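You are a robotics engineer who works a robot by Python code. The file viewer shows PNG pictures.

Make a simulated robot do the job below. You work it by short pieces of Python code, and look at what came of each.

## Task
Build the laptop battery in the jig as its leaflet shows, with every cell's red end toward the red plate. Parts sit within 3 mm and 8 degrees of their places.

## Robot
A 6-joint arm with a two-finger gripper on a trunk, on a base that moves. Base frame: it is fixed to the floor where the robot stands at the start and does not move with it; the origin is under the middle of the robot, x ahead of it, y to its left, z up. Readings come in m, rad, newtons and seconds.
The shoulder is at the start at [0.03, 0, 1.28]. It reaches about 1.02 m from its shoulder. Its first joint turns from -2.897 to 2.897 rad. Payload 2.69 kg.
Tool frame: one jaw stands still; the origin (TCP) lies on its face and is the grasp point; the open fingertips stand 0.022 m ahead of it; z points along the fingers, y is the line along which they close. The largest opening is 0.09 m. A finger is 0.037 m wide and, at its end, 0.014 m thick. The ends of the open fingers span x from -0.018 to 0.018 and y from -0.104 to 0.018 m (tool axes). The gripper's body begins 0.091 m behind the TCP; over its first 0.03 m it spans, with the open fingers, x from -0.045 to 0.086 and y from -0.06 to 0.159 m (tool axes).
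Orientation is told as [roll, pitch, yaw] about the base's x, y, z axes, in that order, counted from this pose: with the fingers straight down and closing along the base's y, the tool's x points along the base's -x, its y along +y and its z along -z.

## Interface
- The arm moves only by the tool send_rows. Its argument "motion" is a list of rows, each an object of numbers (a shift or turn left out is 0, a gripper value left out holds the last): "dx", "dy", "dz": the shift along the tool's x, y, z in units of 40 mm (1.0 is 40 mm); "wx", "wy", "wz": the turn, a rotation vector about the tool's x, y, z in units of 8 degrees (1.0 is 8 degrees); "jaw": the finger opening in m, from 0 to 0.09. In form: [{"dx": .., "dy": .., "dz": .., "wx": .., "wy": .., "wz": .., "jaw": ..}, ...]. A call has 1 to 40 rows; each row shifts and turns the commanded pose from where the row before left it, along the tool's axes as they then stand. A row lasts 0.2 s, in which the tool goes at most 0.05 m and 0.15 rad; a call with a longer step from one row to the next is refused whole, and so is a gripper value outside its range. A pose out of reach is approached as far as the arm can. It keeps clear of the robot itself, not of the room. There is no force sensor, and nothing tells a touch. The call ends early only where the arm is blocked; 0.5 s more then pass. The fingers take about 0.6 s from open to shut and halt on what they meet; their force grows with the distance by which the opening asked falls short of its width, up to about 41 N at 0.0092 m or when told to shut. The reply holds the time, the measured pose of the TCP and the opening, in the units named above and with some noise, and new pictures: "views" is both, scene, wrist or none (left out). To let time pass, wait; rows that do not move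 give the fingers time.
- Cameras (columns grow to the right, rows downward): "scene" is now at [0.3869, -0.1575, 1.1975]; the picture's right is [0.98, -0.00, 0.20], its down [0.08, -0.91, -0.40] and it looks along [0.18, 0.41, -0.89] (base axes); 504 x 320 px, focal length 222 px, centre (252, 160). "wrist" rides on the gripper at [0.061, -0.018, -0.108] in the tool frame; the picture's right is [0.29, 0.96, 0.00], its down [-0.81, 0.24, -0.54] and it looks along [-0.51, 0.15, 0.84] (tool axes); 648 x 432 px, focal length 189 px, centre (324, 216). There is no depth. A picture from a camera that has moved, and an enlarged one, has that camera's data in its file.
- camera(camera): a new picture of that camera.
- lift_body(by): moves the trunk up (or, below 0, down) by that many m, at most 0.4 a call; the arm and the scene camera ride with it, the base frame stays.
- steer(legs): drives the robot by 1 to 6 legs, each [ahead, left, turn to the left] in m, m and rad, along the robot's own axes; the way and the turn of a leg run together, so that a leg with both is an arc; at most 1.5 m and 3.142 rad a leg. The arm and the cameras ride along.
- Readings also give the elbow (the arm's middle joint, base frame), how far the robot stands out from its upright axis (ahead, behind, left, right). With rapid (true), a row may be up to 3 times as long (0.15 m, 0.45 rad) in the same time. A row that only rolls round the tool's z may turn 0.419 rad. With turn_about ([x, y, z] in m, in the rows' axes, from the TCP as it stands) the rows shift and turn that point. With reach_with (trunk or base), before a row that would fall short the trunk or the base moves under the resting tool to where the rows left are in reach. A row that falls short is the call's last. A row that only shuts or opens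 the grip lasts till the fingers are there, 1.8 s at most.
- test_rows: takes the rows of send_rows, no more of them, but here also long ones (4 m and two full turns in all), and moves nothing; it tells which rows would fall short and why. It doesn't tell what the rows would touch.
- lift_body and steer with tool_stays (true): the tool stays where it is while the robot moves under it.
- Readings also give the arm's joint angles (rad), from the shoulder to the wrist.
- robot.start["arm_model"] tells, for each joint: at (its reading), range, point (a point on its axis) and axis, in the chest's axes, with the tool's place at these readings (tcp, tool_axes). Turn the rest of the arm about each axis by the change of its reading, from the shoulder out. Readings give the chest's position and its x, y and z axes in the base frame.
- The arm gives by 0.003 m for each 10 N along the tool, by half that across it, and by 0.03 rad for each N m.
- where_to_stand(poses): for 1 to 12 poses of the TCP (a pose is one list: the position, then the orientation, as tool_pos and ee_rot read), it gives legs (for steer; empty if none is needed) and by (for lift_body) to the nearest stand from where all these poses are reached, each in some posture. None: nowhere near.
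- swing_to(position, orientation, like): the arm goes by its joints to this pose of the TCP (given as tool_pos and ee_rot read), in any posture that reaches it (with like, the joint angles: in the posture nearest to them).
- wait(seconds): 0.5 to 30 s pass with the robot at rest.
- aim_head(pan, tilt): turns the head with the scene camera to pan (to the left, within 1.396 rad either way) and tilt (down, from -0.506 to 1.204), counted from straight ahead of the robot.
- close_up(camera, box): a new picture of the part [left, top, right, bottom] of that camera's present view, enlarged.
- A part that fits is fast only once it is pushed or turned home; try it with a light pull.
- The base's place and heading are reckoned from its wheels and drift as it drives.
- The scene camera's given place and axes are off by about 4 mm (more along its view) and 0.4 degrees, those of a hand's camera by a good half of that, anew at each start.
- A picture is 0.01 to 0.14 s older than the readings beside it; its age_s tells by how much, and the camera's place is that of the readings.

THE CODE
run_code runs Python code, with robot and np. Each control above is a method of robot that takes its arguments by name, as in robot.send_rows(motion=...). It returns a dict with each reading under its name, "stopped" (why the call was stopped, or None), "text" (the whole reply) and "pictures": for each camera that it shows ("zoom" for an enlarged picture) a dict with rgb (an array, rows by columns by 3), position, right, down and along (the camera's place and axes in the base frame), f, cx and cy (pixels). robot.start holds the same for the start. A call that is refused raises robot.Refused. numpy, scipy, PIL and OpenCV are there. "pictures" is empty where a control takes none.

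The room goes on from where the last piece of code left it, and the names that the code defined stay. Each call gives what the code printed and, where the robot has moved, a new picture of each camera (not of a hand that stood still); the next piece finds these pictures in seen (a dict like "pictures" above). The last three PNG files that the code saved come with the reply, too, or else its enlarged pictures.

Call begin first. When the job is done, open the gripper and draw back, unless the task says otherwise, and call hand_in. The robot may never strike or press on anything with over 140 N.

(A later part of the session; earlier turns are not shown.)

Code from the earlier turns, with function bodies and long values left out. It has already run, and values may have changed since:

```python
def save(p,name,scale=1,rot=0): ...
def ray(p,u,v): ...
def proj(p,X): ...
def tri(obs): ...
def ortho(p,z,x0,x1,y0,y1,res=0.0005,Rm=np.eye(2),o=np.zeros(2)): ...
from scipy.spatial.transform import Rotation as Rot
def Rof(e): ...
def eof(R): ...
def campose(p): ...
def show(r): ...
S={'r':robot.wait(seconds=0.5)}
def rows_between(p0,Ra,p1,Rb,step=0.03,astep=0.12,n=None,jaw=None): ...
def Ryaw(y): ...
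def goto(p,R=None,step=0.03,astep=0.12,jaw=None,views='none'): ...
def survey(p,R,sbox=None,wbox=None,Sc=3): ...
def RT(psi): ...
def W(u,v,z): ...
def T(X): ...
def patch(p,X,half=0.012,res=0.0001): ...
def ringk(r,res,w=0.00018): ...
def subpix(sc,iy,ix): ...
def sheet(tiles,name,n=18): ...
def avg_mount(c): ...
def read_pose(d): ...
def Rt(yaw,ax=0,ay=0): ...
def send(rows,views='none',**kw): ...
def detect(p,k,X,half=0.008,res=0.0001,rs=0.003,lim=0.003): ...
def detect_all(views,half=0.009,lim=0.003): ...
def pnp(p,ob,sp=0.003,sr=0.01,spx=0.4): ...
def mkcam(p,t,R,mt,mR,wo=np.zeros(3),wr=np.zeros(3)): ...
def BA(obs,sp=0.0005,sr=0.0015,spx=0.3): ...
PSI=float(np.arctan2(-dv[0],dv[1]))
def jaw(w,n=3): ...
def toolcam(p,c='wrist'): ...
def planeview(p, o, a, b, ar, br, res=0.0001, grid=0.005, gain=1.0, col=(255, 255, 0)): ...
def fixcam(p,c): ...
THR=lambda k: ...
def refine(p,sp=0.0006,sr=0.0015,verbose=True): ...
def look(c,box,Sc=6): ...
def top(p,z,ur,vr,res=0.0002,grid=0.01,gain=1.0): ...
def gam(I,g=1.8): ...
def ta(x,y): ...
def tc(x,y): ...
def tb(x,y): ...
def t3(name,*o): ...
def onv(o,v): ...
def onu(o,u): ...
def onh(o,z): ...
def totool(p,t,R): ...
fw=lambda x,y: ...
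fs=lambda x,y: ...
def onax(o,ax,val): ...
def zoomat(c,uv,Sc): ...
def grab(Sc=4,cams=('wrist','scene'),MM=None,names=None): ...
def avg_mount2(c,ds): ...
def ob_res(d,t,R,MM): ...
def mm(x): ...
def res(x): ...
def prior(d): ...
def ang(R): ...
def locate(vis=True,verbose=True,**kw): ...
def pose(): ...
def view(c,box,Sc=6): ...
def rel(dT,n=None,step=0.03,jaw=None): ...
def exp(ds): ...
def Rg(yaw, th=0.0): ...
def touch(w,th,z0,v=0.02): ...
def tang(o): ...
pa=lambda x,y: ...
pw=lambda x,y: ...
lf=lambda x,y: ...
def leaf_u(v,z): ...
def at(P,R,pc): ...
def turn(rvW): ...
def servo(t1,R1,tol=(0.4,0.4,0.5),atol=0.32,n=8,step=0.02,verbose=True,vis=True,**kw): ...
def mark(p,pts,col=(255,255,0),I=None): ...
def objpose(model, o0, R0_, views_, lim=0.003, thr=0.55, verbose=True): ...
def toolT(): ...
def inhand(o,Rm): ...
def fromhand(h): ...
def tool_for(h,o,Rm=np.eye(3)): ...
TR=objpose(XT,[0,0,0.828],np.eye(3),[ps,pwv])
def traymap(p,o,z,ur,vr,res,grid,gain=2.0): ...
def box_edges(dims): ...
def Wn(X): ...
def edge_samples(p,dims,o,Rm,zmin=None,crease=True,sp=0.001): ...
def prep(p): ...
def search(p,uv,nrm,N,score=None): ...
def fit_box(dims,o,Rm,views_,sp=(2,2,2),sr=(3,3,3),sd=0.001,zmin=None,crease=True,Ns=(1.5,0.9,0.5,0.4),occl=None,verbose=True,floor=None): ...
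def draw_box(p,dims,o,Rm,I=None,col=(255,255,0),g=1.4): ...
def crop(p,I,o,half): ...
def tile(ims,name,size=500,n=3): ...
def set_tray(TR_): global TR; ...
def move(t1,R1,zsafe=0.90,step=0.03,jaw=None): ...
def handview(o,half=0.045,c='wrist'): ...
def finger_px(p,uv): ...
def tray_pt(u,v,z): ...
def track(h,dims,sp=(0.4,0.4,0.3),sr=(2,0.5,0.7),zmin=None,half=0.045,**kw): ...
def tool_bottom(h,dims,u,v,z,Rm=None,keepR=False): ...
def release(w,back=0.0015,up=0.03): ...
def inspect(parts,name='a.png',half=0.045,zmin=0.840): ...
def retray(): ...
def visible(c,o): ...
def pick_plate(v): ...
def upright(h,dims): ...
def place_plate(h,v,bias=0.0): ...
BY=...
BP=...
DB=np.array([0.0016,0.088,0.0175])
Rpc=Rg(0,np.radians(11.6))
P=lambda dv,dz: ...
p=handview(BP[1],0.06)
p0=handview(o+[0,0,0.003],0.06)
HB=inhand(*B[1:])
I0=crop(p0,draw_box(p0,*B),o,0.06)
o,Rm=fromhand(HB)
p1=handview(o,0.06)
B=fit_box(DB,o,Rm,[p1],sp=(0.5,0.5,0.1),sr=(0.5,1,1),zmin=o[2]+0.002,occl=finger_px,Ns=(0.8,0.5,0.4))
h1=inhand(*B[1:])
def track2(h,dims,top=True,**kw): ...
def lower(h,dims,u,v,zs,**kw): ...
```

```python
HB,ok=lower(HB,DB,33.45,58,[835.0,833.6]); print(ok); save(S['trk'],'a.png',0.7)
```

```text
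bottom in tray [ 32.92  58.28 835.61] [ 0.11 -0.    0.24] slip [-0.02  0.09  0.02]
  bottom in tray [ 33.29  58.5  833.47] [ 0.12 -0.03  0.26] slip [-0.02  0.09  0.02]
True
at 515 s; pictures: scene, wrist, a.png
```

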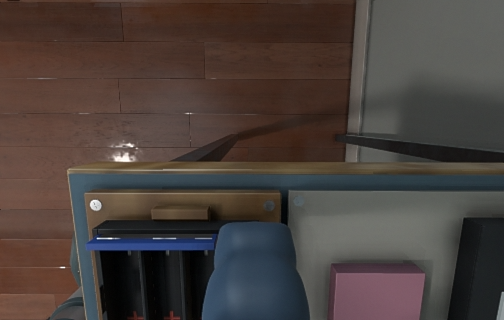

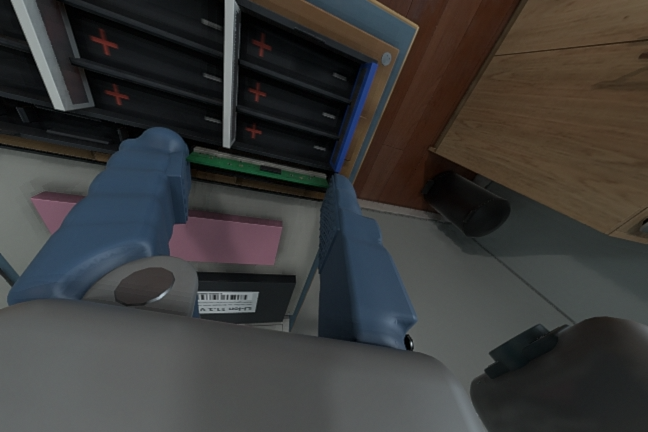

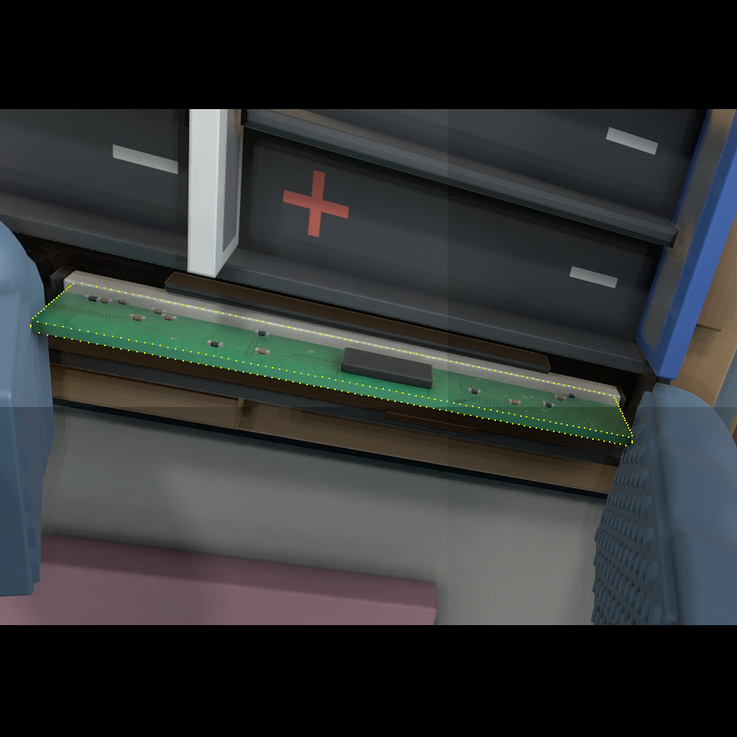

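```python
release(0.09,back=0.001)
goto(W(0.06,0.0,0.90),Rg(0,0),jaw=0.06)
inspect([(DB,33.45,58)],'c.png',half=0.06); retray()
DY=np.array([0.016,0.008,0.015])
def small_pose(o,yaw,dims,th,zc,xo,gap,dz,ax=1):
    # o: part centre (table frame, m); yaw: tool yaw; the fixed face meets the part's top edge on the tool's +y side
    R=Rg(yaw,th); y=np.array([-np.sin(yaw),np.cos(yaw),0])
    Pc=(o+y*(dims[ax]/2+gap/1000)+np.array([0,0,dims[2]/2+dz/1000]))*1000
    return at(Pc,R,[xo,0,zc]),R
oy=np.array([0.19595,-0.19298,0.8303]); yy=np.radians(12.6); th=np.radians(23)
PY=lambda gap,dz:small_pose(oy,yy,DY,th,10.0,-7,gap,dz)
move(*PY(1.5,20),jaw=0.012); servo(*PY(1.5,20),tol=(0.6,0.6,1.0),atol=0.27)
p=handview(oy,0.035); B=fit_box(BY[0],oy,BY[2],[p],sp=(1,1,0.05),sr=(0.1,0.1,1),crease=False,occl=finger_px); save(draw_box(p,*B),'a.png')
```

```text
loc [ 6.033e+01 -6.600e-01  9.012e+02] [ 0.14 -0.09 -0.04] n 22 rms 0.8 corr [ 0.3 -0.6 -0.6] w 0.0599
part centre in tray [33.46 57.85] want (33.45, 58) top z 847.76 want 847.40 [-0.03  0.41  0.17]
obj [-2.6000e-01  3.8000e-01  8.2785e+02] [-0.09 -0.1   0.22] n 15 rms 0.5
servo it 1 at [ 188.35 -192.6   867.56] err [ 0.42 -0.35 -0.56] rot err [ 0.12  0.03 -0.18] w 0.0121
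Traceback (most recent call last):
  File "code67", line 14, in <module>
    p=handview(oy,0.035); B=fit_box(BY[0],oy,BY[2],[p],sp=(1,1,0.05),sr=(0.1,0.1,1),crease=False,occl=finger_px); save(draw_box(p,*B),'a.png')
                            ~~~~~~~^^^^^^^^^^^^^^^^^^^^^^^^^^^^^^^^^^^^^^^^^^^^^^^^^^^^^^^^^^^^^^^^^^^^^^^^^^^^^
  File "code50", line 55, in fit_box
    s=least_squares(f,y,x_scale=0.001); y=s.x
  File "code50", line 51, in f
    e=np.concatenate([((proj(p,Wn(o+(x*dims)@Rm.T))-q)*nr).sum(1)*wt/0.2 for p,x,q,nr,wt in data if len(x)])
ValueError: need at least one array to concatenate
at 524 s; pictures: scene, wrist, c.png
```

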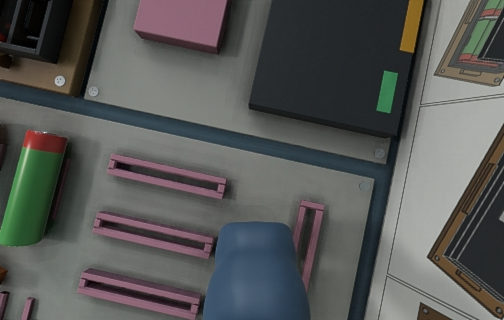

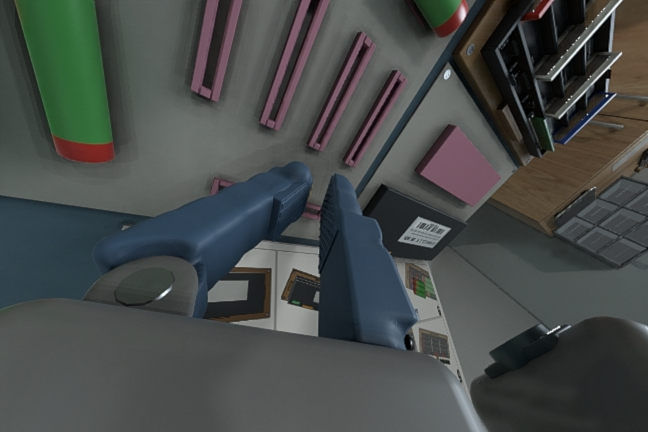

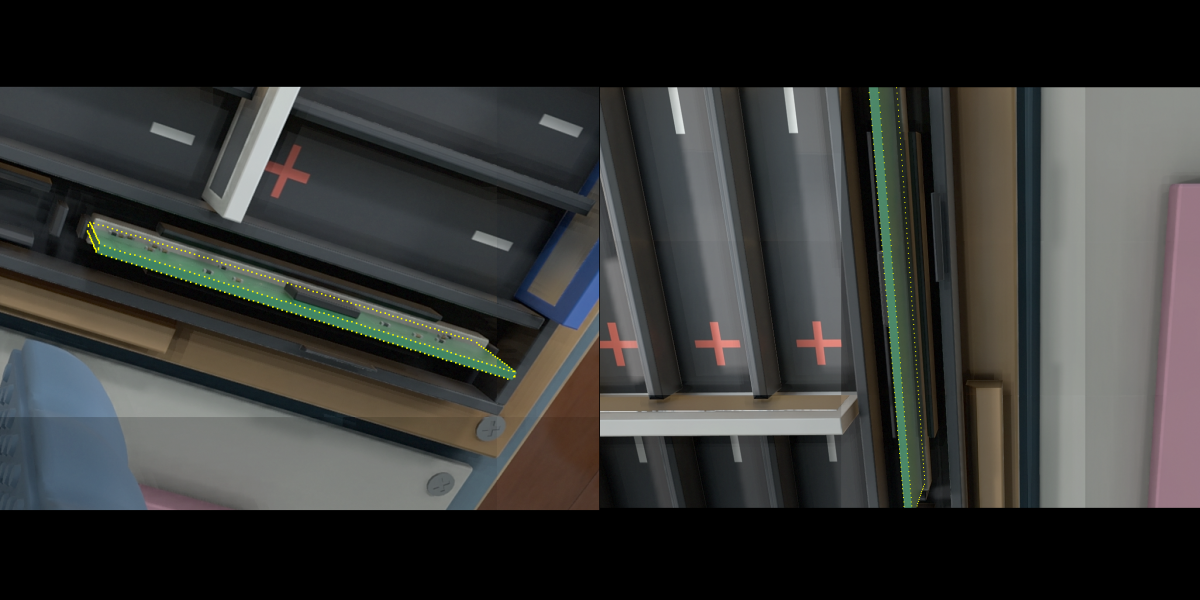

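```python
servo(*PY(1.6,12),tol=(0.6,0.45,0.8)); servo(*PY(1.5,5),tol=(0.6,0.5,0.8)); 
p=handview(oy,0.03); I0=crop(p,draw_box(p,DY,oy,BY[2]),oy,0.03)
servo(*PY(1.3,0.2),tol=(0.7,0.6,0.5))
p=handview(oy,0.03); I1=crop(p,draw_box(p,DY,oy,BY[2]),oy,0.03); tile([I0,I1],'a.png',750)
```

```text
servo it 1 at [ 188.37 -193.08  859.14] err [ 0.38  0.22 -0.14] rot err [ 0.11  0.04 -0.18] w 0.0121
servo it 1 at [ 189.25 -192.48  851.53] err [-0.48 -0.47  0.48] rot err [ 0.12  0.01 -0.19] w 0.0121
servo it 1 at [ 189.41 -193.33  847.62] err [-0.6   0.19 -0.42] rot err [ 0.12  0.05 -0.19] w 0.0121
at 528 s; pictures: scene, wrist, a.png
```

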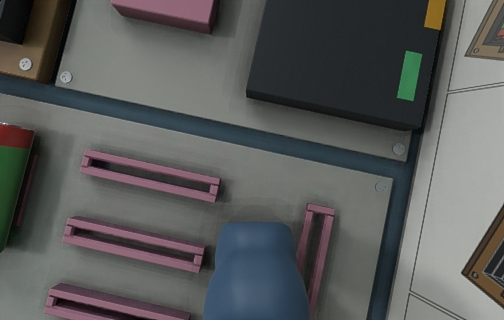

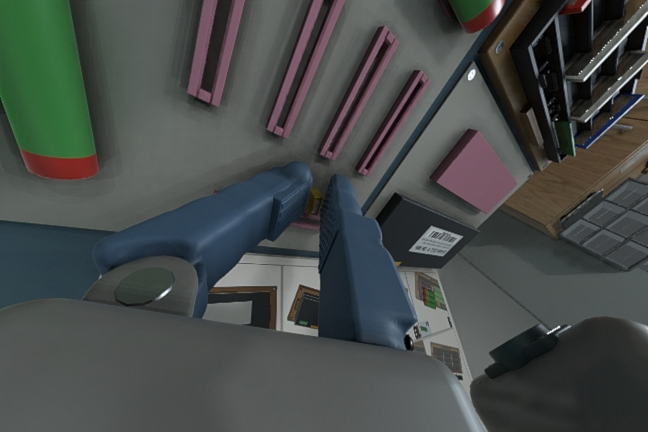

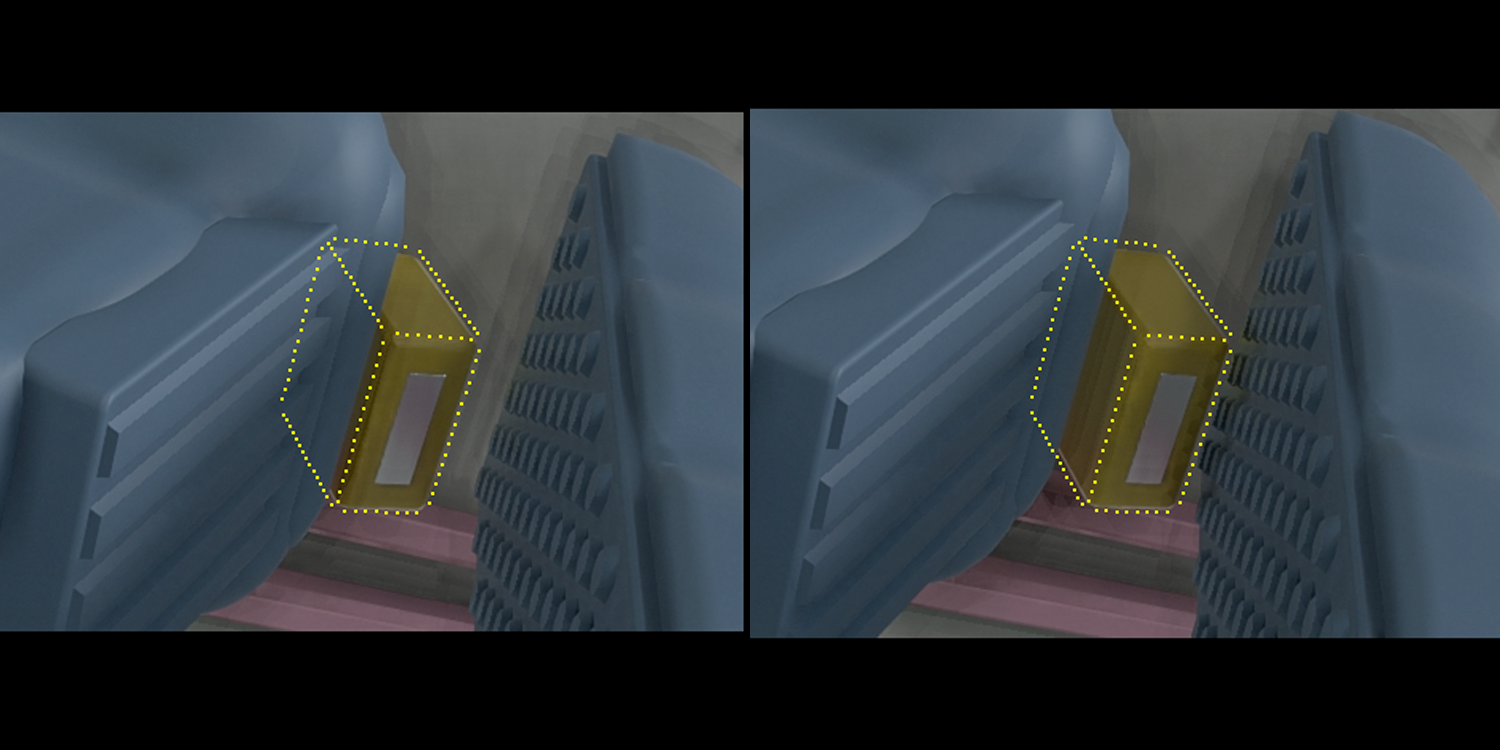

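```python
servo(*PY(0.05,0.0),tol=(0.9,0.35,0.45))
DYs=np.array([0.0155,0.0076,0.0147])
p=handview(oy,0.03); Ba=fit_box(DYs,oy,BY[2],[p],sp=(0.5,0.5,0.05),sr=(2,0.1,1),crease=False,occl=finger_px,Ns=(0.8,0.5,0.4)); I0=crop(p,draw_box(p,*Ba),oy,0.02)
r=jaw(0.0048,4); locate()
p=handview(oy,0.03); Bb=fit_box(DYs,*Ba[1:],[p],sp=(0.5,0.7,0.2),sr=(4,0.1,1),crease=False,occl=finger_px,Ns=(0.8,0.5,0.4)); I1=crop(p,draw_box(p,*Bb),oy,0.02)
tile([I0,I1],'a.png',750)
```

```text
servo it 4 at [ 188.56 -194.43  847.3 ] err [ 0.53  0.06 -0.29] rot err [ 0.13  0.01 -0.19] w 0.0121
box [15.5  7.6 14.7] at [ 196.41 -193.47  830.3 ] [-1.24  0.26 12.19] n [48] med 0.11
loc [ 188.42 -193.82  847.09] [23.15  0.1  12.42] n 6 rms 1.1 corr [ 0.1 -0.2 -0.5] w 0.0065
box [15.5  7.6 14.7] at [ 196.51 -193.27  830.33] [-0.95  0.19 12.15] n [22] med 0.04
at 534 s; pictures: scene, wrist, a.png
```

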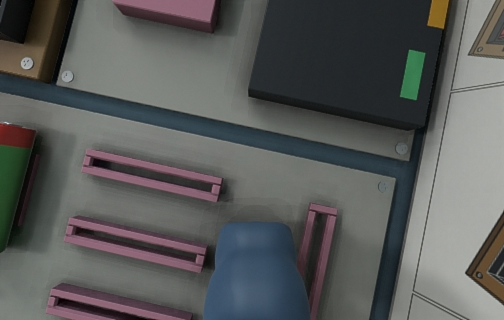

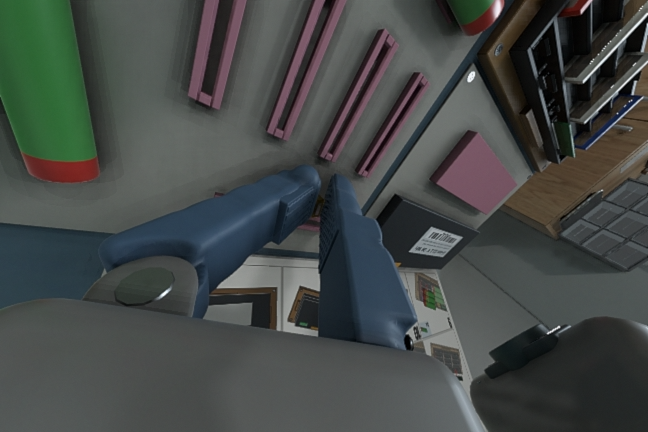

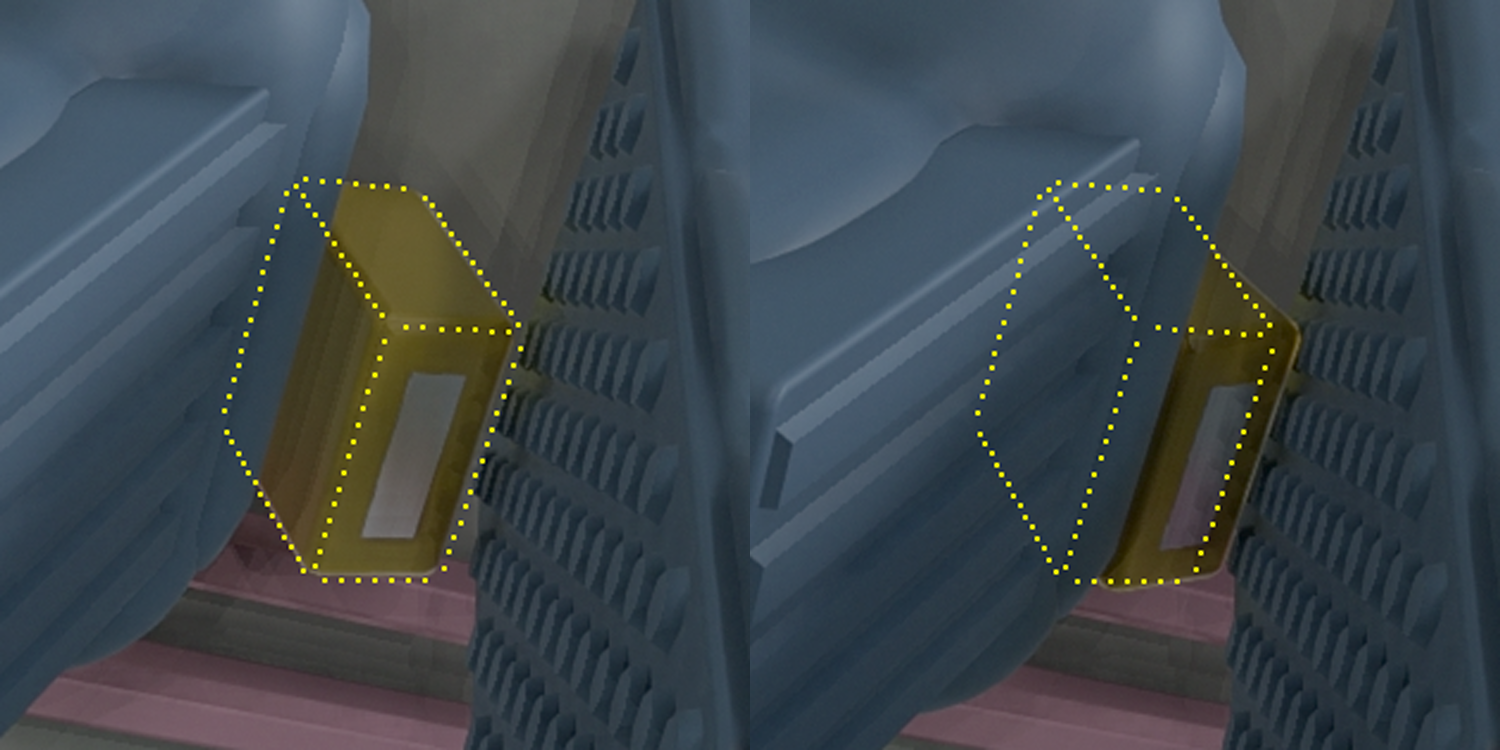

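```python
def tipped(o,Rm,dims,deg):
    pv=o+Rm@np.array([0,dims[1]/2,-dims[2]/2]); Rn=Rm@Rot.from_euler('x',-deg,degrees=True).as_matrix()
    return pv+Rn@np.array([0,-dims[1]/2,dims[2]/2]),Rn
ims=[]
for deg in (6,10,14):
    B=fit_box(DYs,*tipped(Ba[1],BY[2],DYs,deg),[p],sp=(0.7,0.7,0.3),sr=(4,0.1,1),crease=False,occl=finger_px,Ns=(0.8,0.5,0.4)); ims.append(crop(p,draw_box(p,*B,g=1.8),oy,0.02))
    h=inhand(*B[1:]); print(np.round((h[0]+h[1]@(DY*[0,0.5,0.5]))*1000,2),np.round((h[0]+h[1]@(DY*[0,-0.5,0.5]))*1000,2))
tile(ims,'a.png',530)
```

```text
box [15.5  7.6 14.7] at [ 196.33 -192.83  830.6 ] [-8.8   0.61 12.92] n [30] med 0.03
[-7.98  0.21 10.61] [-8.06 -6.58  6.38]
box [15.5  7.6 14.7] at [ 196.38 -192.99  830.68] [-10.71   0.14  12.71] n [28] med 0.03
[-7.96  0.23 10.72] [-8.   -6.42  6.27]
box [15.5  7.6 14.7] at [ 196.46 -193.15  830.73] [-13.43  -0.14  12.57] n [28] med 0.05
[-7.98  0.27 10.96] [-7.99 -6.16  6.19]
at 534 s; pictures: a.png
```

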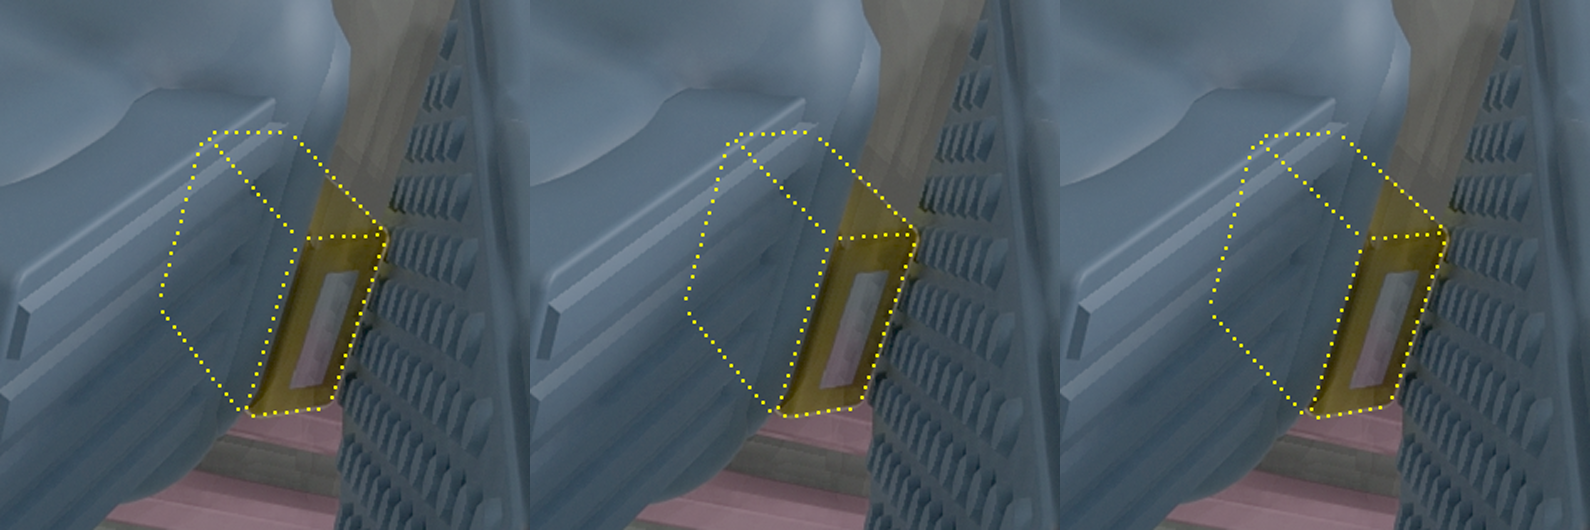

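```python
jaw(0.0082,2); jaw(0.0115,3); rel([-0.0003,0.0012,0.0]); locate()
def edge_in_tool(B,dims,ax=1):
    h=inhand(*B[1:]); e=np.zeros(3); e[ax]=0.5; e[2]=0.5
    a=(h[0]+h[1]@(dims*e))*1000; e[ax]=-0.5; b=(h[0]+h[1]@(dims*e))*1000
    print('top edges in tool',np.round(a,2),np.round(b,2),'angle to face %.1f'%np.degrees(np.arctan2(a[2]-b[2],a[1]-b[1]))); return a,b
p=handview(oy,0.03); Ba=fit_box(DYs,Ba[1],BY[2],[p],sp=(1,1,0.05),sr=(0.1,0.1,2),crease=False,occl=finger_px,Ns=(1.5,0.8,0.5,0.4)); edge_in_tool(Ba,DY)
save(crop(p,draw_box(p,*Ba,g=1.8),oy,0.02),'a.png',2)
```

```text
loc [ 187.97 -193.15  847.06] [23.26 -0.   12.48] n 6 rms 1.0 corr [ 0.  -0.4  0.1] w 0.0115
box [15.5  7.6 14.7] at [ 196.19 -195.24  830.29] [ 0.   -0.02 13.04] n [38] med 0.02
top edges in tool [-7.53 -3.49  8.59] [ -7.61 -10.84   5.43] angle to face 23.3
at 536 s; pictures: scene, wrist, a.png
```

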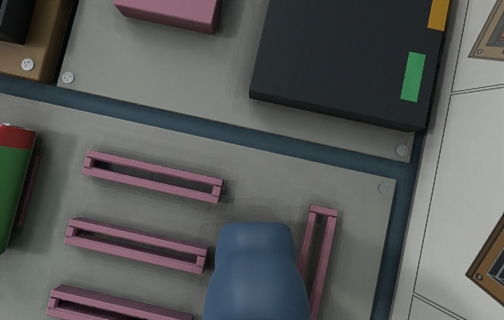

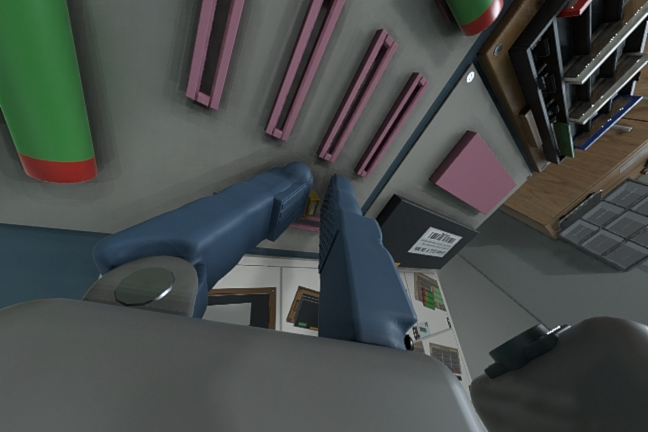

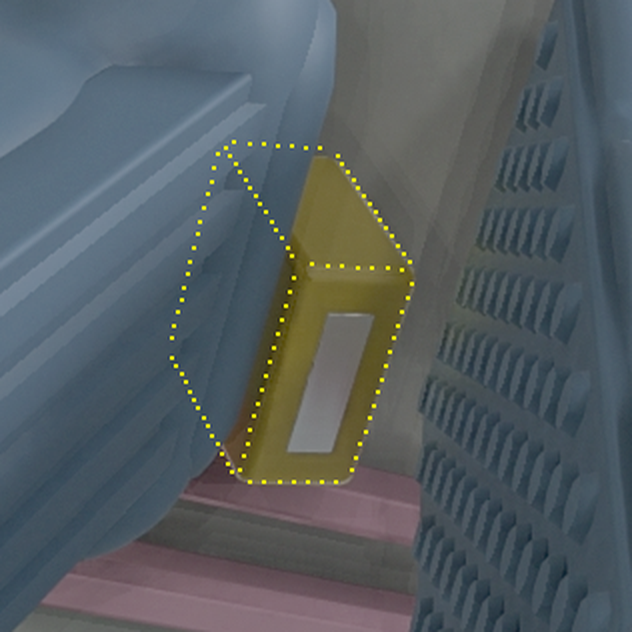

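```python
oy=Ba[1].copy(); yy=np.radians(12.8); th=np.radians(19)
PY=lambda gap,dz:small_pose(oy,yy,DY,th,9.7,-7,gap,dz)
rel([0.0004,-0.0018,0]); servo(*PY(1.2,0.0),tol=(0.9,0.6,0.6))
p=handview(oy,0.03); Ba=fit_box(DYs,oy,Ba[2],[p],sp=(1,1,0.05),sr=(0.1,0.1,2),crease=False,occl=finger_px); edge_in_tool(Ba,DY); oy=Ba[1].copy()
servo(*PY(-0.4,0.0),tol=(0.9,0.4,0.45))
p=handview(oy,0.03); Ba=fit_box(DYs,oy,Ba[2],[p],sp=(0.5,1,0.05),sr=(2,0.1,2),crease=False,occl=finger_px); edge_in_tool(Ba,DY); I0=crop(p,draw_box(p,*Ba,g=1.8),oy,0.02)
r=jaw(0.0052,4); locate()
p=handview(oy,0.03); ims=[I0]
for deg in (2,7):
    B=fit_box(DYs,*tipped(Ba[1],Ba[2],DYs,deg),[p],sp=(0.7,0.9,0.3),sr=(4,0.1,1),crease=False,occl=finger_px,Ns=(1.2,0.8,0.5,0.4)); ims.append(crop(p,draw_box(p,*B,g=1.8),oy,0.02)); edge_in_tool(B,DY)
tile(ims,'a.png',530)
```

```text
servo it 3 at [ 188.2  -195.17  847.16] err [ 0.71  0.38 -0.2 ] rot err [-0.27  0.31  0.3 ] w 0.0115
box [15.5  7.6 14.7] at [ 196.45 -195.04  830.29] [ 0.   -0.02 14.08] n [48] med 0.08
top edges in tool [-7.93 -0.88  9.66] [-8.09 -8.45  7.09] angle to face 18.7
servo it 2 at [ 189.63 -195.91  847.25] err [-0.1  -0.24 -0.29] rot err [-0.26 -0.21  0.11] w 0.0115
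box [15.5  7.6 14.7] at [ 197.01 -195.66  830.28] [ 0.77 -0.21 14.03] n [49] med 0.07
top edges in tool [-7.17 -0.66  9.69] [-7.32 -8.27  7.22] angle to face 18.0
loc [ 189.7  -196.24  846.86] [18.8   0.22 12.97] n 6 rms 1.0 corr [-0.  -0.6 -0.2] w 0.0071
box [15.5  7.6 14.7] at [ 196.98 -195.84  830.32] [-4.23  0.54 14.04] n [30] med 0.04
top edges in tool [-7.2   0.12  9.9 ] [-7.35 -7.24  6.76] angle to face 23.0
box [15.5  7.6 14.7] at [ 196.85 -196.07  830.55] [-5.27 -0.44 13.6 ] n [30] med 0.05
top edges in tool [-6.94  0.1   9.73] [-7.01 -7.2   6.47] angle to face 24.1
at 544 s; pictures: scene, wrist, a.png
```

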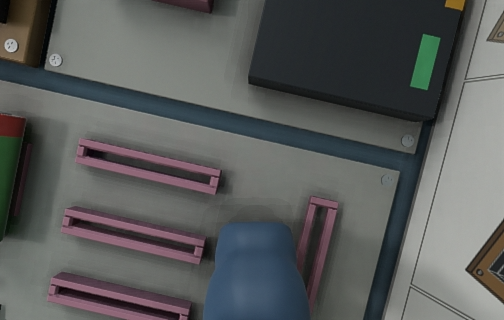

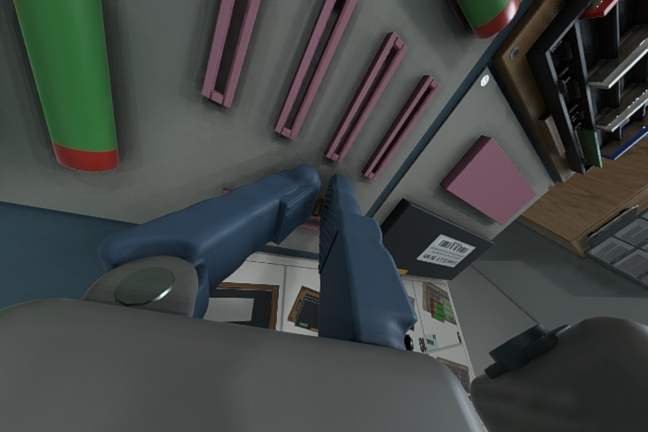

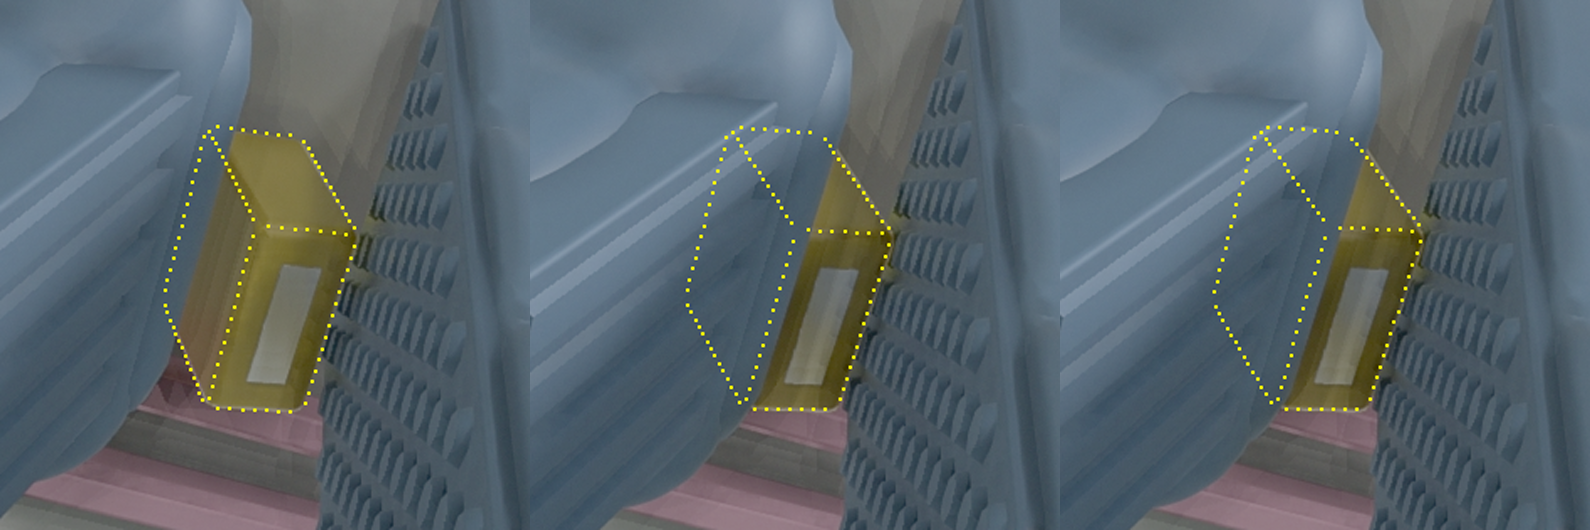

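```python
HY=inhand(*B[1:])
def track3(h,dims,shr=(0.0005,0.0004,0.0003),sp=(0.4,0.4,0.2),sr=(3,0.3,1),half=0.03,show=0.02,verbose=True):
    # fit in the tool frame, so that the priors are about the tool's axes
    o,Rm=fromhand(h); p=handview(o,half)
    B=fit_box(dims-np.array(shr),o,Rm,[p],sp=sp,sr=sr,crease=False,occl=finger_px,Ns=(1.0,0.7,0.5,0.4),verbose=False)
    S['trk']=crop(p,draw_box(p,*B,g=1.8),o,show); h1=inhand(*B[1:]); edge_in_tool(B,dims)
    o,Rm=B[1:]; b=o-Rm[:,2]*dims[2]/2; bt=TR[1].T@(b-TR[0])*1000; bt[2]=b[2]*1000
    print('  bottom in tray',np.round(bt,2),np.round(np.degrees(Rot.from_matrix(TR[1].T@Rm).as_euler('xyz')),2),'slip',np.round((h1[0]-h[0])*1000,2))
    return h1,bt
rel([0,0,0.006],n=3); rel([0,0,0.02],n=2); locate(); h1,_=track3(HY,DY); I0=S['trk']
RS=TR[1]@Rot.from_euler('z',-np.pi/2).as_matrix()
move(*tool_bottom(h1,DY,33.45,-2,860,RS),zsafe=0.90); locate()
h2,_=track3(h1,DY,sr=(0.3,3,1)); tile([I0,S['trk']],'a.png',700)
```

```text
loc [ 190.34 -196.22  872.03] [18.76  0.26 12.96] n 6 rms 0.8 corr [0.2 0.1 0.1] w 0.0071
top edges in tool [-6.94  0.12  9.71] [-6.98 -7.21  6.5 ] angle to face 23.6
  bottom in tray [ 197.17 -197.74  848.23] [-4.85 -0.46 13.08] slip [0.01 0.06 0.03]
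STOPPED None time: 550.9
tool_pos: [0.5264, 0.22, 0.902]
ee_rot: [0.403, 0.012, -1.825]
width: 0.0071
joint angles: [-0.536, 0.469, 0.0, 2.051, -0.737, 0.419, 3.014]
elbow: [0.2181, 0.1111, 1.405]
out of reach, approached as far as the arm can: row 18 (row 18: joint 6 at its end (1 is at the shoulder); short by 0.006 m and 0.035 rad)
joints allow a turn about the tool's z of: [0.0, -5.934]
trunk travel left (down, up): [-0.128, 0.412]
robot x, y, heading: [0.0004, 0.0013, 0.005]
stands out: [0.604, 0.27, 0.319, 0.27]
chest position: [0.0026, 0.001, 1.0605]
chest axes: [[1.0, 0.0, -0.0025], [0.0, 1.0, -0.0011], [0.0025, 0.0011, 1.0]]
head pan, tilt: [0.002, 0.353]
Traceback (most recent call last):
  File "code73", line 13, in <module>
    move(*tool_bottom(h1,DY,33.45,-2,860,RS),zsafe=0.90); locate()
    ~~~~^^^^^^^^^^^^^^^^^^^^^^^^^^^^^^^^^^^^^^^^^^^^^^^^
  File "code51", line 12, in move
    return send(rows)
  File "code21", line 6, in send
    print('STOPPED',r['stopped'],r['text']); raise RuntimeError('stopped')
                                             ^^^^^^^^^^^^^^^^^^^^^^^^^^^^^
RuntimeError: stopped
at 551 s; pictures: scene, wrist, 4264_zoom.png, 4265_zoom.png, 4267_zoom.png
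```

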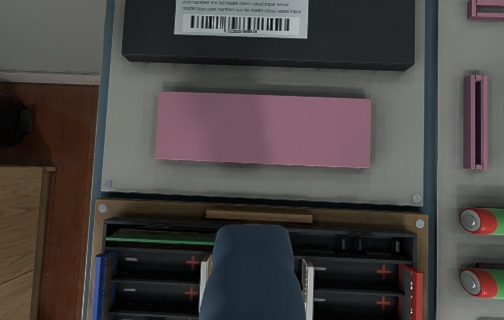

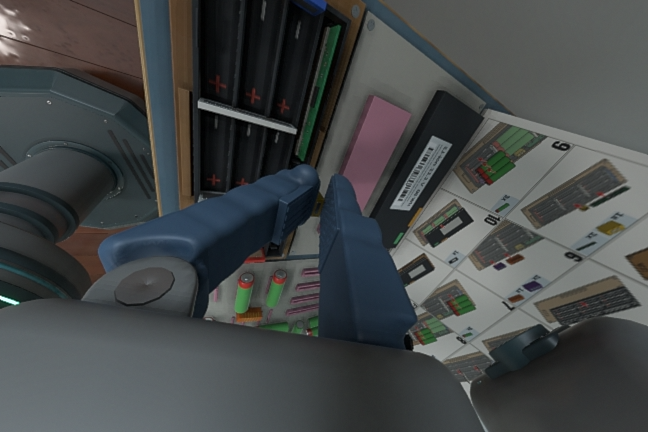

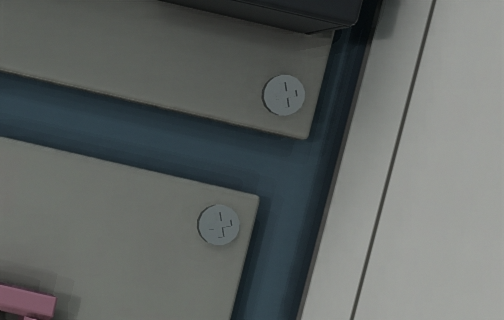

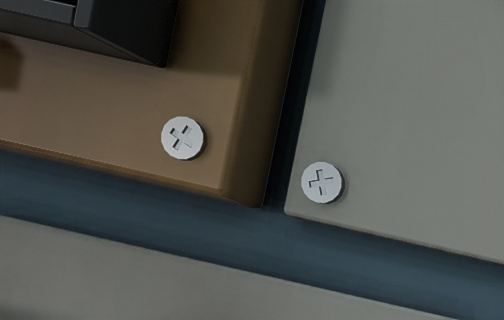

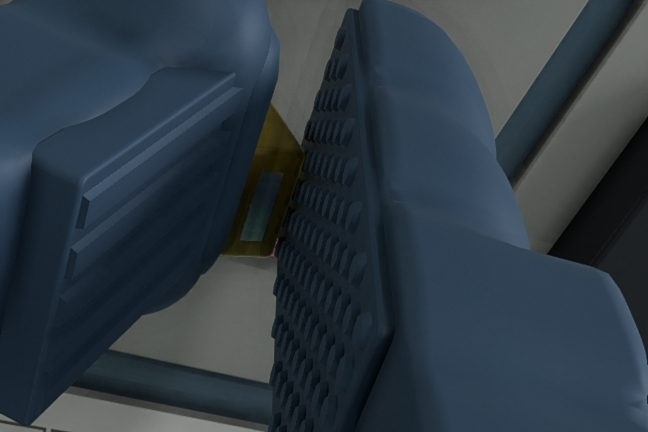

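```python
t,R=pose(); send(rows_between(t,R,t+[0,0,0.01],Rot.from_euler('z',0.2).as_matrix()@R))
r=robot.lift_body(by=-0.11,tool_stays=True); S['r']=r; print(r['text'])
t,R=pose(); t1,R1=tool_bottom(h1,DY,33.45,-2,834,RS)
print(robot.test_rows(motion=rows_between(t,R,t1,R1))['text'])
save(np.zeros((8,8,3),np.uint8),'z.png')
```

```text
time: 554.8
tool_pos: [0.5268, 0.2172, 0.9131]
ee_rot: [0.404, 0.015, -1.632]
width: 0.0071
joint angles: [-0.499, 0.248, 0.0, 1.988, -0.367, 0.578, 2.407]
elbow: [0.1508, 0.0642, 1.3314]
trunk travel left (down, up): [-0.018, 0.522]
robot x, y, heading: [0.0004, 0.0013, 0.005]
stands out: [0.601, 0.27, 0.307, 0.27]
chest position: [0.0019, -0.0002, 0.949]
chest axes: [[1.0, 0.0, -0.0022], [0.0, 1.0, -0.001], [0.0022, 0.001, 1.0]]
head pan, tilt: [0.002, 0.353]
every row is in reach
at 555 s; pictures: scene, wrist, z.png
```

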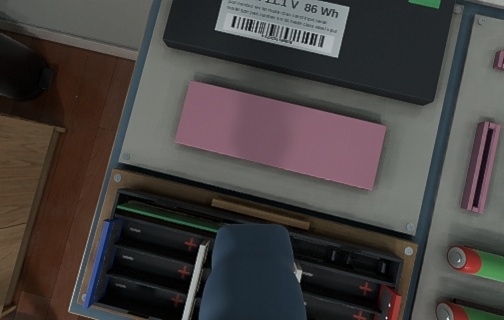

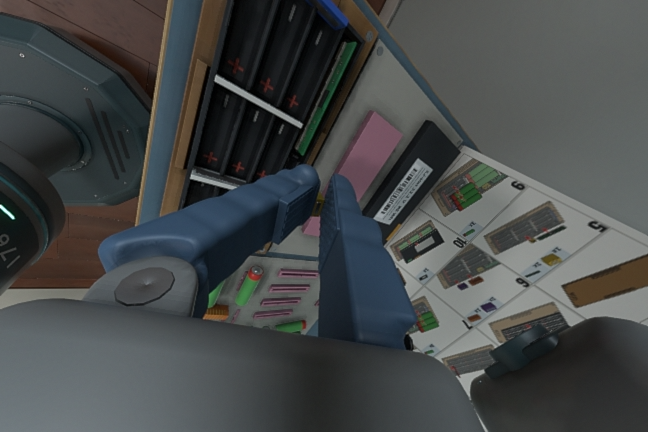

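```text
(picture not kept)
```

```python
goto(*tool_bottom(h1,DY,33.45,-2,860,RS),step=0.015); locate(); print(S['r']['joint angles'])
servo(*tool_bottom(h1,DY,33.45,-2,846,RS),tol=(0.6,0.6,0.8),atol=0.3)
h2,_=track3(h1,DY,sr=(0.3,3,1)); I0=S['trk']
servo(*tool_bottom(h2,DY,33.45,-2,838,RS,keepR=True),tol=(0.25,0.25,0.6),n=20); print(S['r']['joint angles'])
h3,_=track3(h2,DY,sr=(0.3,3,1)); tile([I0,S['trk']],'a.png',700)
```

```text
loc [ 33.01   4.28 882.72] [ 23.87   0.42 -89.74] n 15 rms 1.0 corr [0.1 0.4 0.2] w 0.0071
[-0.552, 0.319, 0.0, 1.979, -0.541, 0.62, 2.827]
servo it 1 at [ 33.32   5.18 870.07] err [-0.12  0.18 -0.13] rot err [ 0.28 -0.03 -0.2 ] w 0.0071
top edges in tool [-7.13  0.06  9.55] [-7.17 -7.33  6.48] angle to face 22.5
  bottom in tray [ 33.83  -2.32 846.17] [  1.39   0.11 -90.15] slip [-0.19  0.05 -0.03]
servo it 20 at [ 33.26   5.78 861.79] err [-0.32 -0.28  0.11] rot err [-0.    0.    0.02] w 0.0071
[-0.552, 0.353, 0.0, 1.997, -0.578, 0.574, 2.885]
top edges in tool [-7.14  0.14  9.36] [-7.14 -7.36  6.58] angle to face 20.4
  bottom in tray [ 34.33  -1.72 837.97] [  3.52   0.13 -90.48] slip [0.01 0.29 0.06]
at 578 s; pictures: scene, wrist, a.png
```

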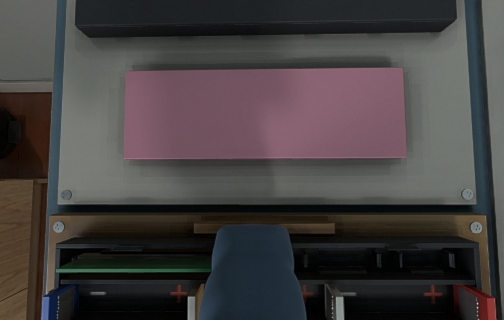

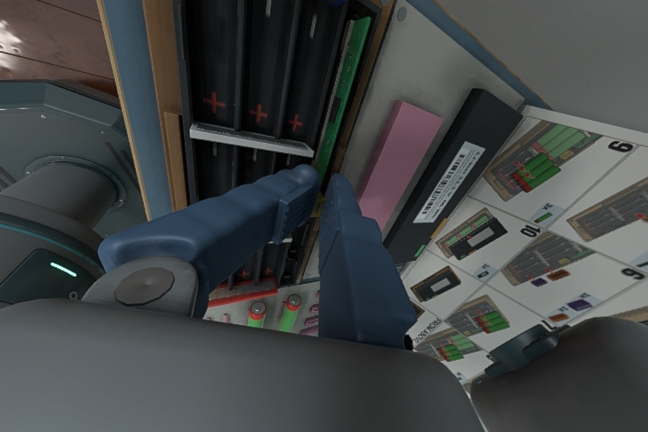

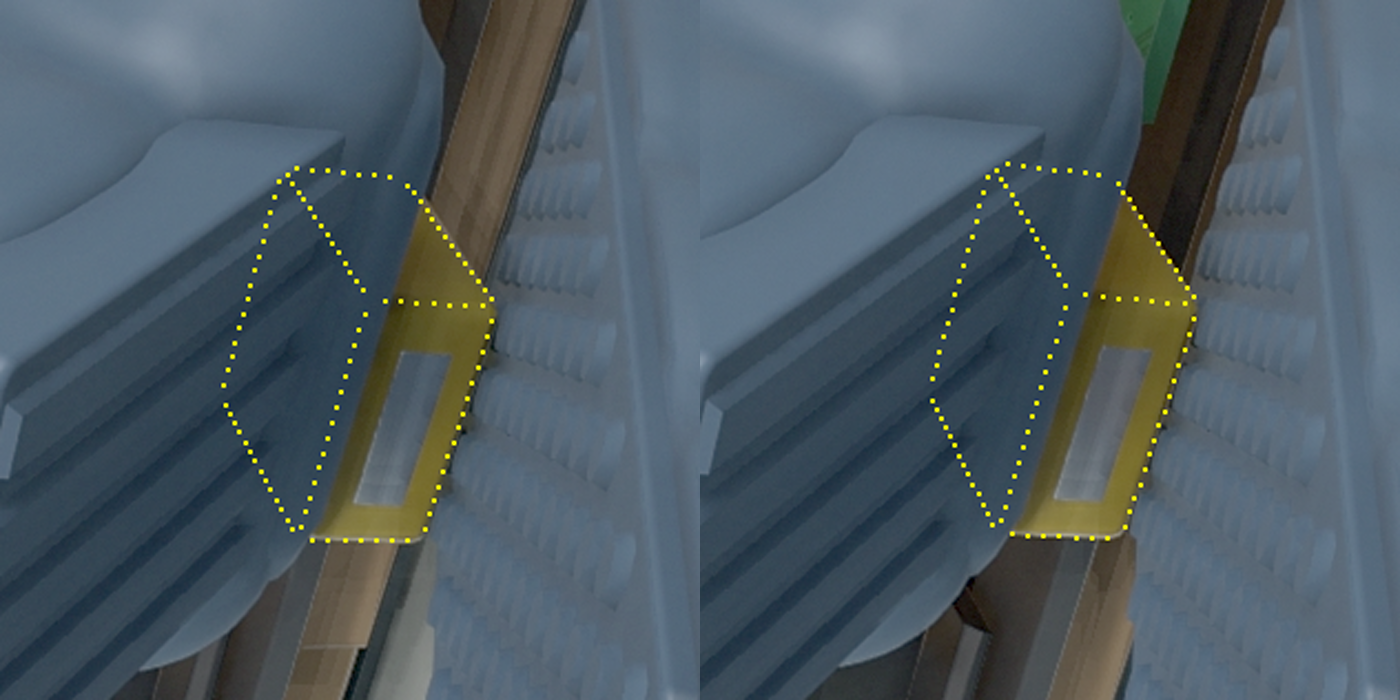

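```python
def lean(h,dims,p=None,rng=(0.08,0.5)):
    o,Rm=fromhand(h); t,R=toolT()
    if p is None: p=handview(o,0.03)
    sx=np.sign((R.T@Rm)[0,0]); s=np.linspace(rng[0],rng[1],40)
    X=np.array([o+Rm@(dims*[0.5*sx,0.5*np.sign((R.T@Rm)[1,1]),0.5-a]) for a in s])
    uv=proj(p,Wn(X)); tg=uv[-1]-uv[0]; tg/=np.linalg.norm(tg); nr=np.tile([-tg[1],tg[0]],(len(s),1))
    d,ok=search(p,uv,nr,9); q=uv+d[:,None]*nr; ok&=~finger_px(p,q)
    for it in range(3):
        c=np.polyfit(s[ok],d[ok],1); e=d-np.polyval(c,s); ok&=abs(e)<max(0.4,2*np.std(e[ok]))
    q=uv+np.polyval(c,s)[:,None]*nr
    n=np.cross(ray(p,*q[0])[1],ray(p,*q[-1])[1]); n=R.T@RT(PSI).T@n
    return np.degrees(np.arctan(n[2]/n[1])),int(ok.sum()),float(np.std(e[ok]))
for i in range(2): print(lean(h3,DY))
print(lean(h3,DY,rng=(0.1,0.65)))
```

```text
(np.float64(20.069403150012622), 40, 0.20613852546852116)
(np.float64(20.406462045998357), 38, 0.1646479208701926)
(np.float64(20.98168202027548), 36, 0.11393384709486344)
at 578 s; pictures: 4569_zoom.png, 4571_zoom.png, 4573_zoom.png
```

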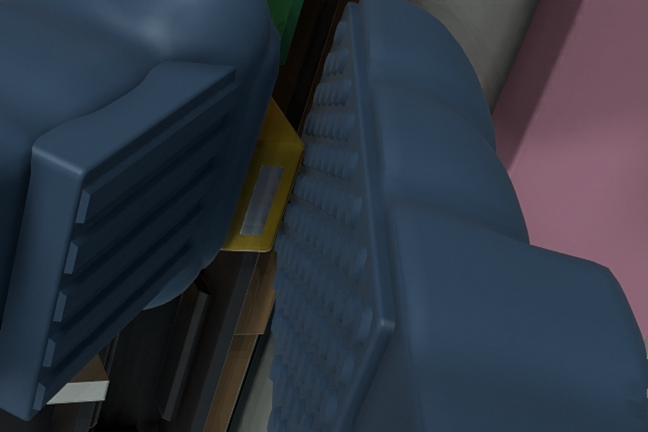

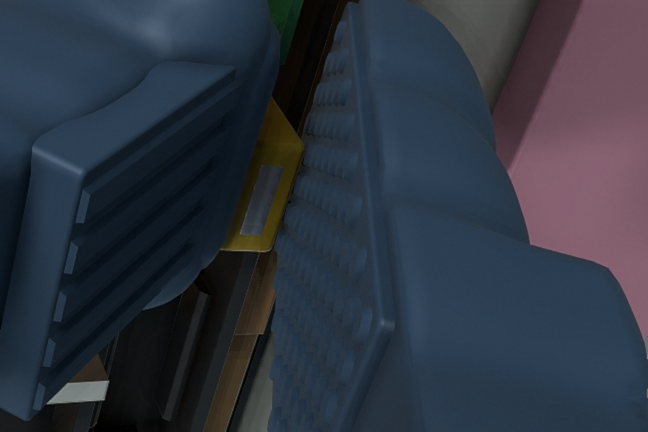

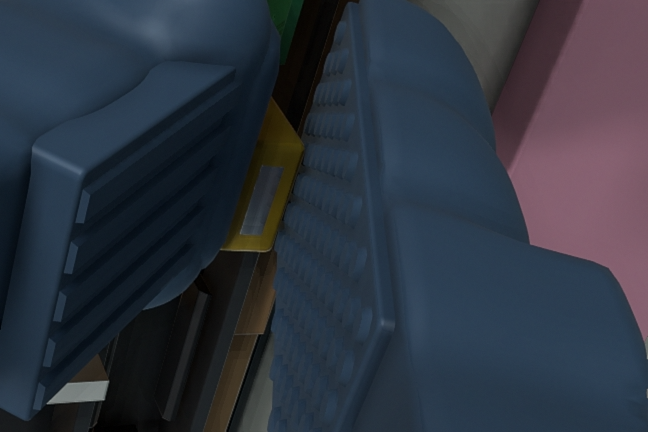

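```python
servo(*tool_bottom(h3,DY,33.45,-2,838,RS),tol=(0.33,0.35,0.7),atol=0.6,n=8)
h4,bt=track3(h3,DY,sr=(0.3,1,1)); print(lean(h4,DY,rng=(0.1,0.62)))
def lower3(h,dims,u,v,zs,**kw):
    for z in zs:
        t1,_=tool_bottom(h,dims,u,v,z,keepR=True); d=T(t1)-toolT()[0]; d[:2]=np.clip(d[:2]*0.7,-0.0005,0.0005)
        rel(d,n=1); locate(verbose=False)
        h2,bt=track3(h,dims,**kw)
        if bt[2]-z>1.3 or np.linalg.norm(h2[0]-h[0])>0.0008: print('check: held up or slipped'); return h2,False
    return h,True
h5,ok=lower3(h4,DY,33.45,-2,[835.6,834.4],sr=(0.3,2,1)); save(S['trk'],'a.png',2)
```

```text
servo it 4 at [ 34.04   5.59 862.39] err [-0.26 -0.04 -0.57] rot err [ 0.12  0.17 -0.46] w 0.0071
top edges in tool [-7.16  0.13  9.33] [-7.14 -7.38  6.57] angle to face 20.2
  bottom in tray [ 33.73  -1.96 838.59] [ 3.000e-01  1.000e-02 -9.062e+01] slip [-0.01  0.01 -0.01]
(np.float64(20.98416899818546), 38, 0.12417325487747684)
top edges in tool [-7.16  0.11  9.29] [-7.14 -7.41  6.56] angle to face 19.9
  bottom in tray [ 33.26  -2.88 836.6 ] [ 6.200e-01 -4.000e-02 -9.067e+01] slip [ 0.    0.01 -0.01]
top edges in tool [-7.17  0.13  9.3 ] [-7.14 -7.39  6.56] angle to face 20.0
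  bottom in tray [ 33.32  -2.84 836.43] [  0.49  -0.12 -90.7 ] slip [-0.01  0.01 -0.01]
check: held up or slipped
at 583 s; pictures: scene, wrist, a.png
```

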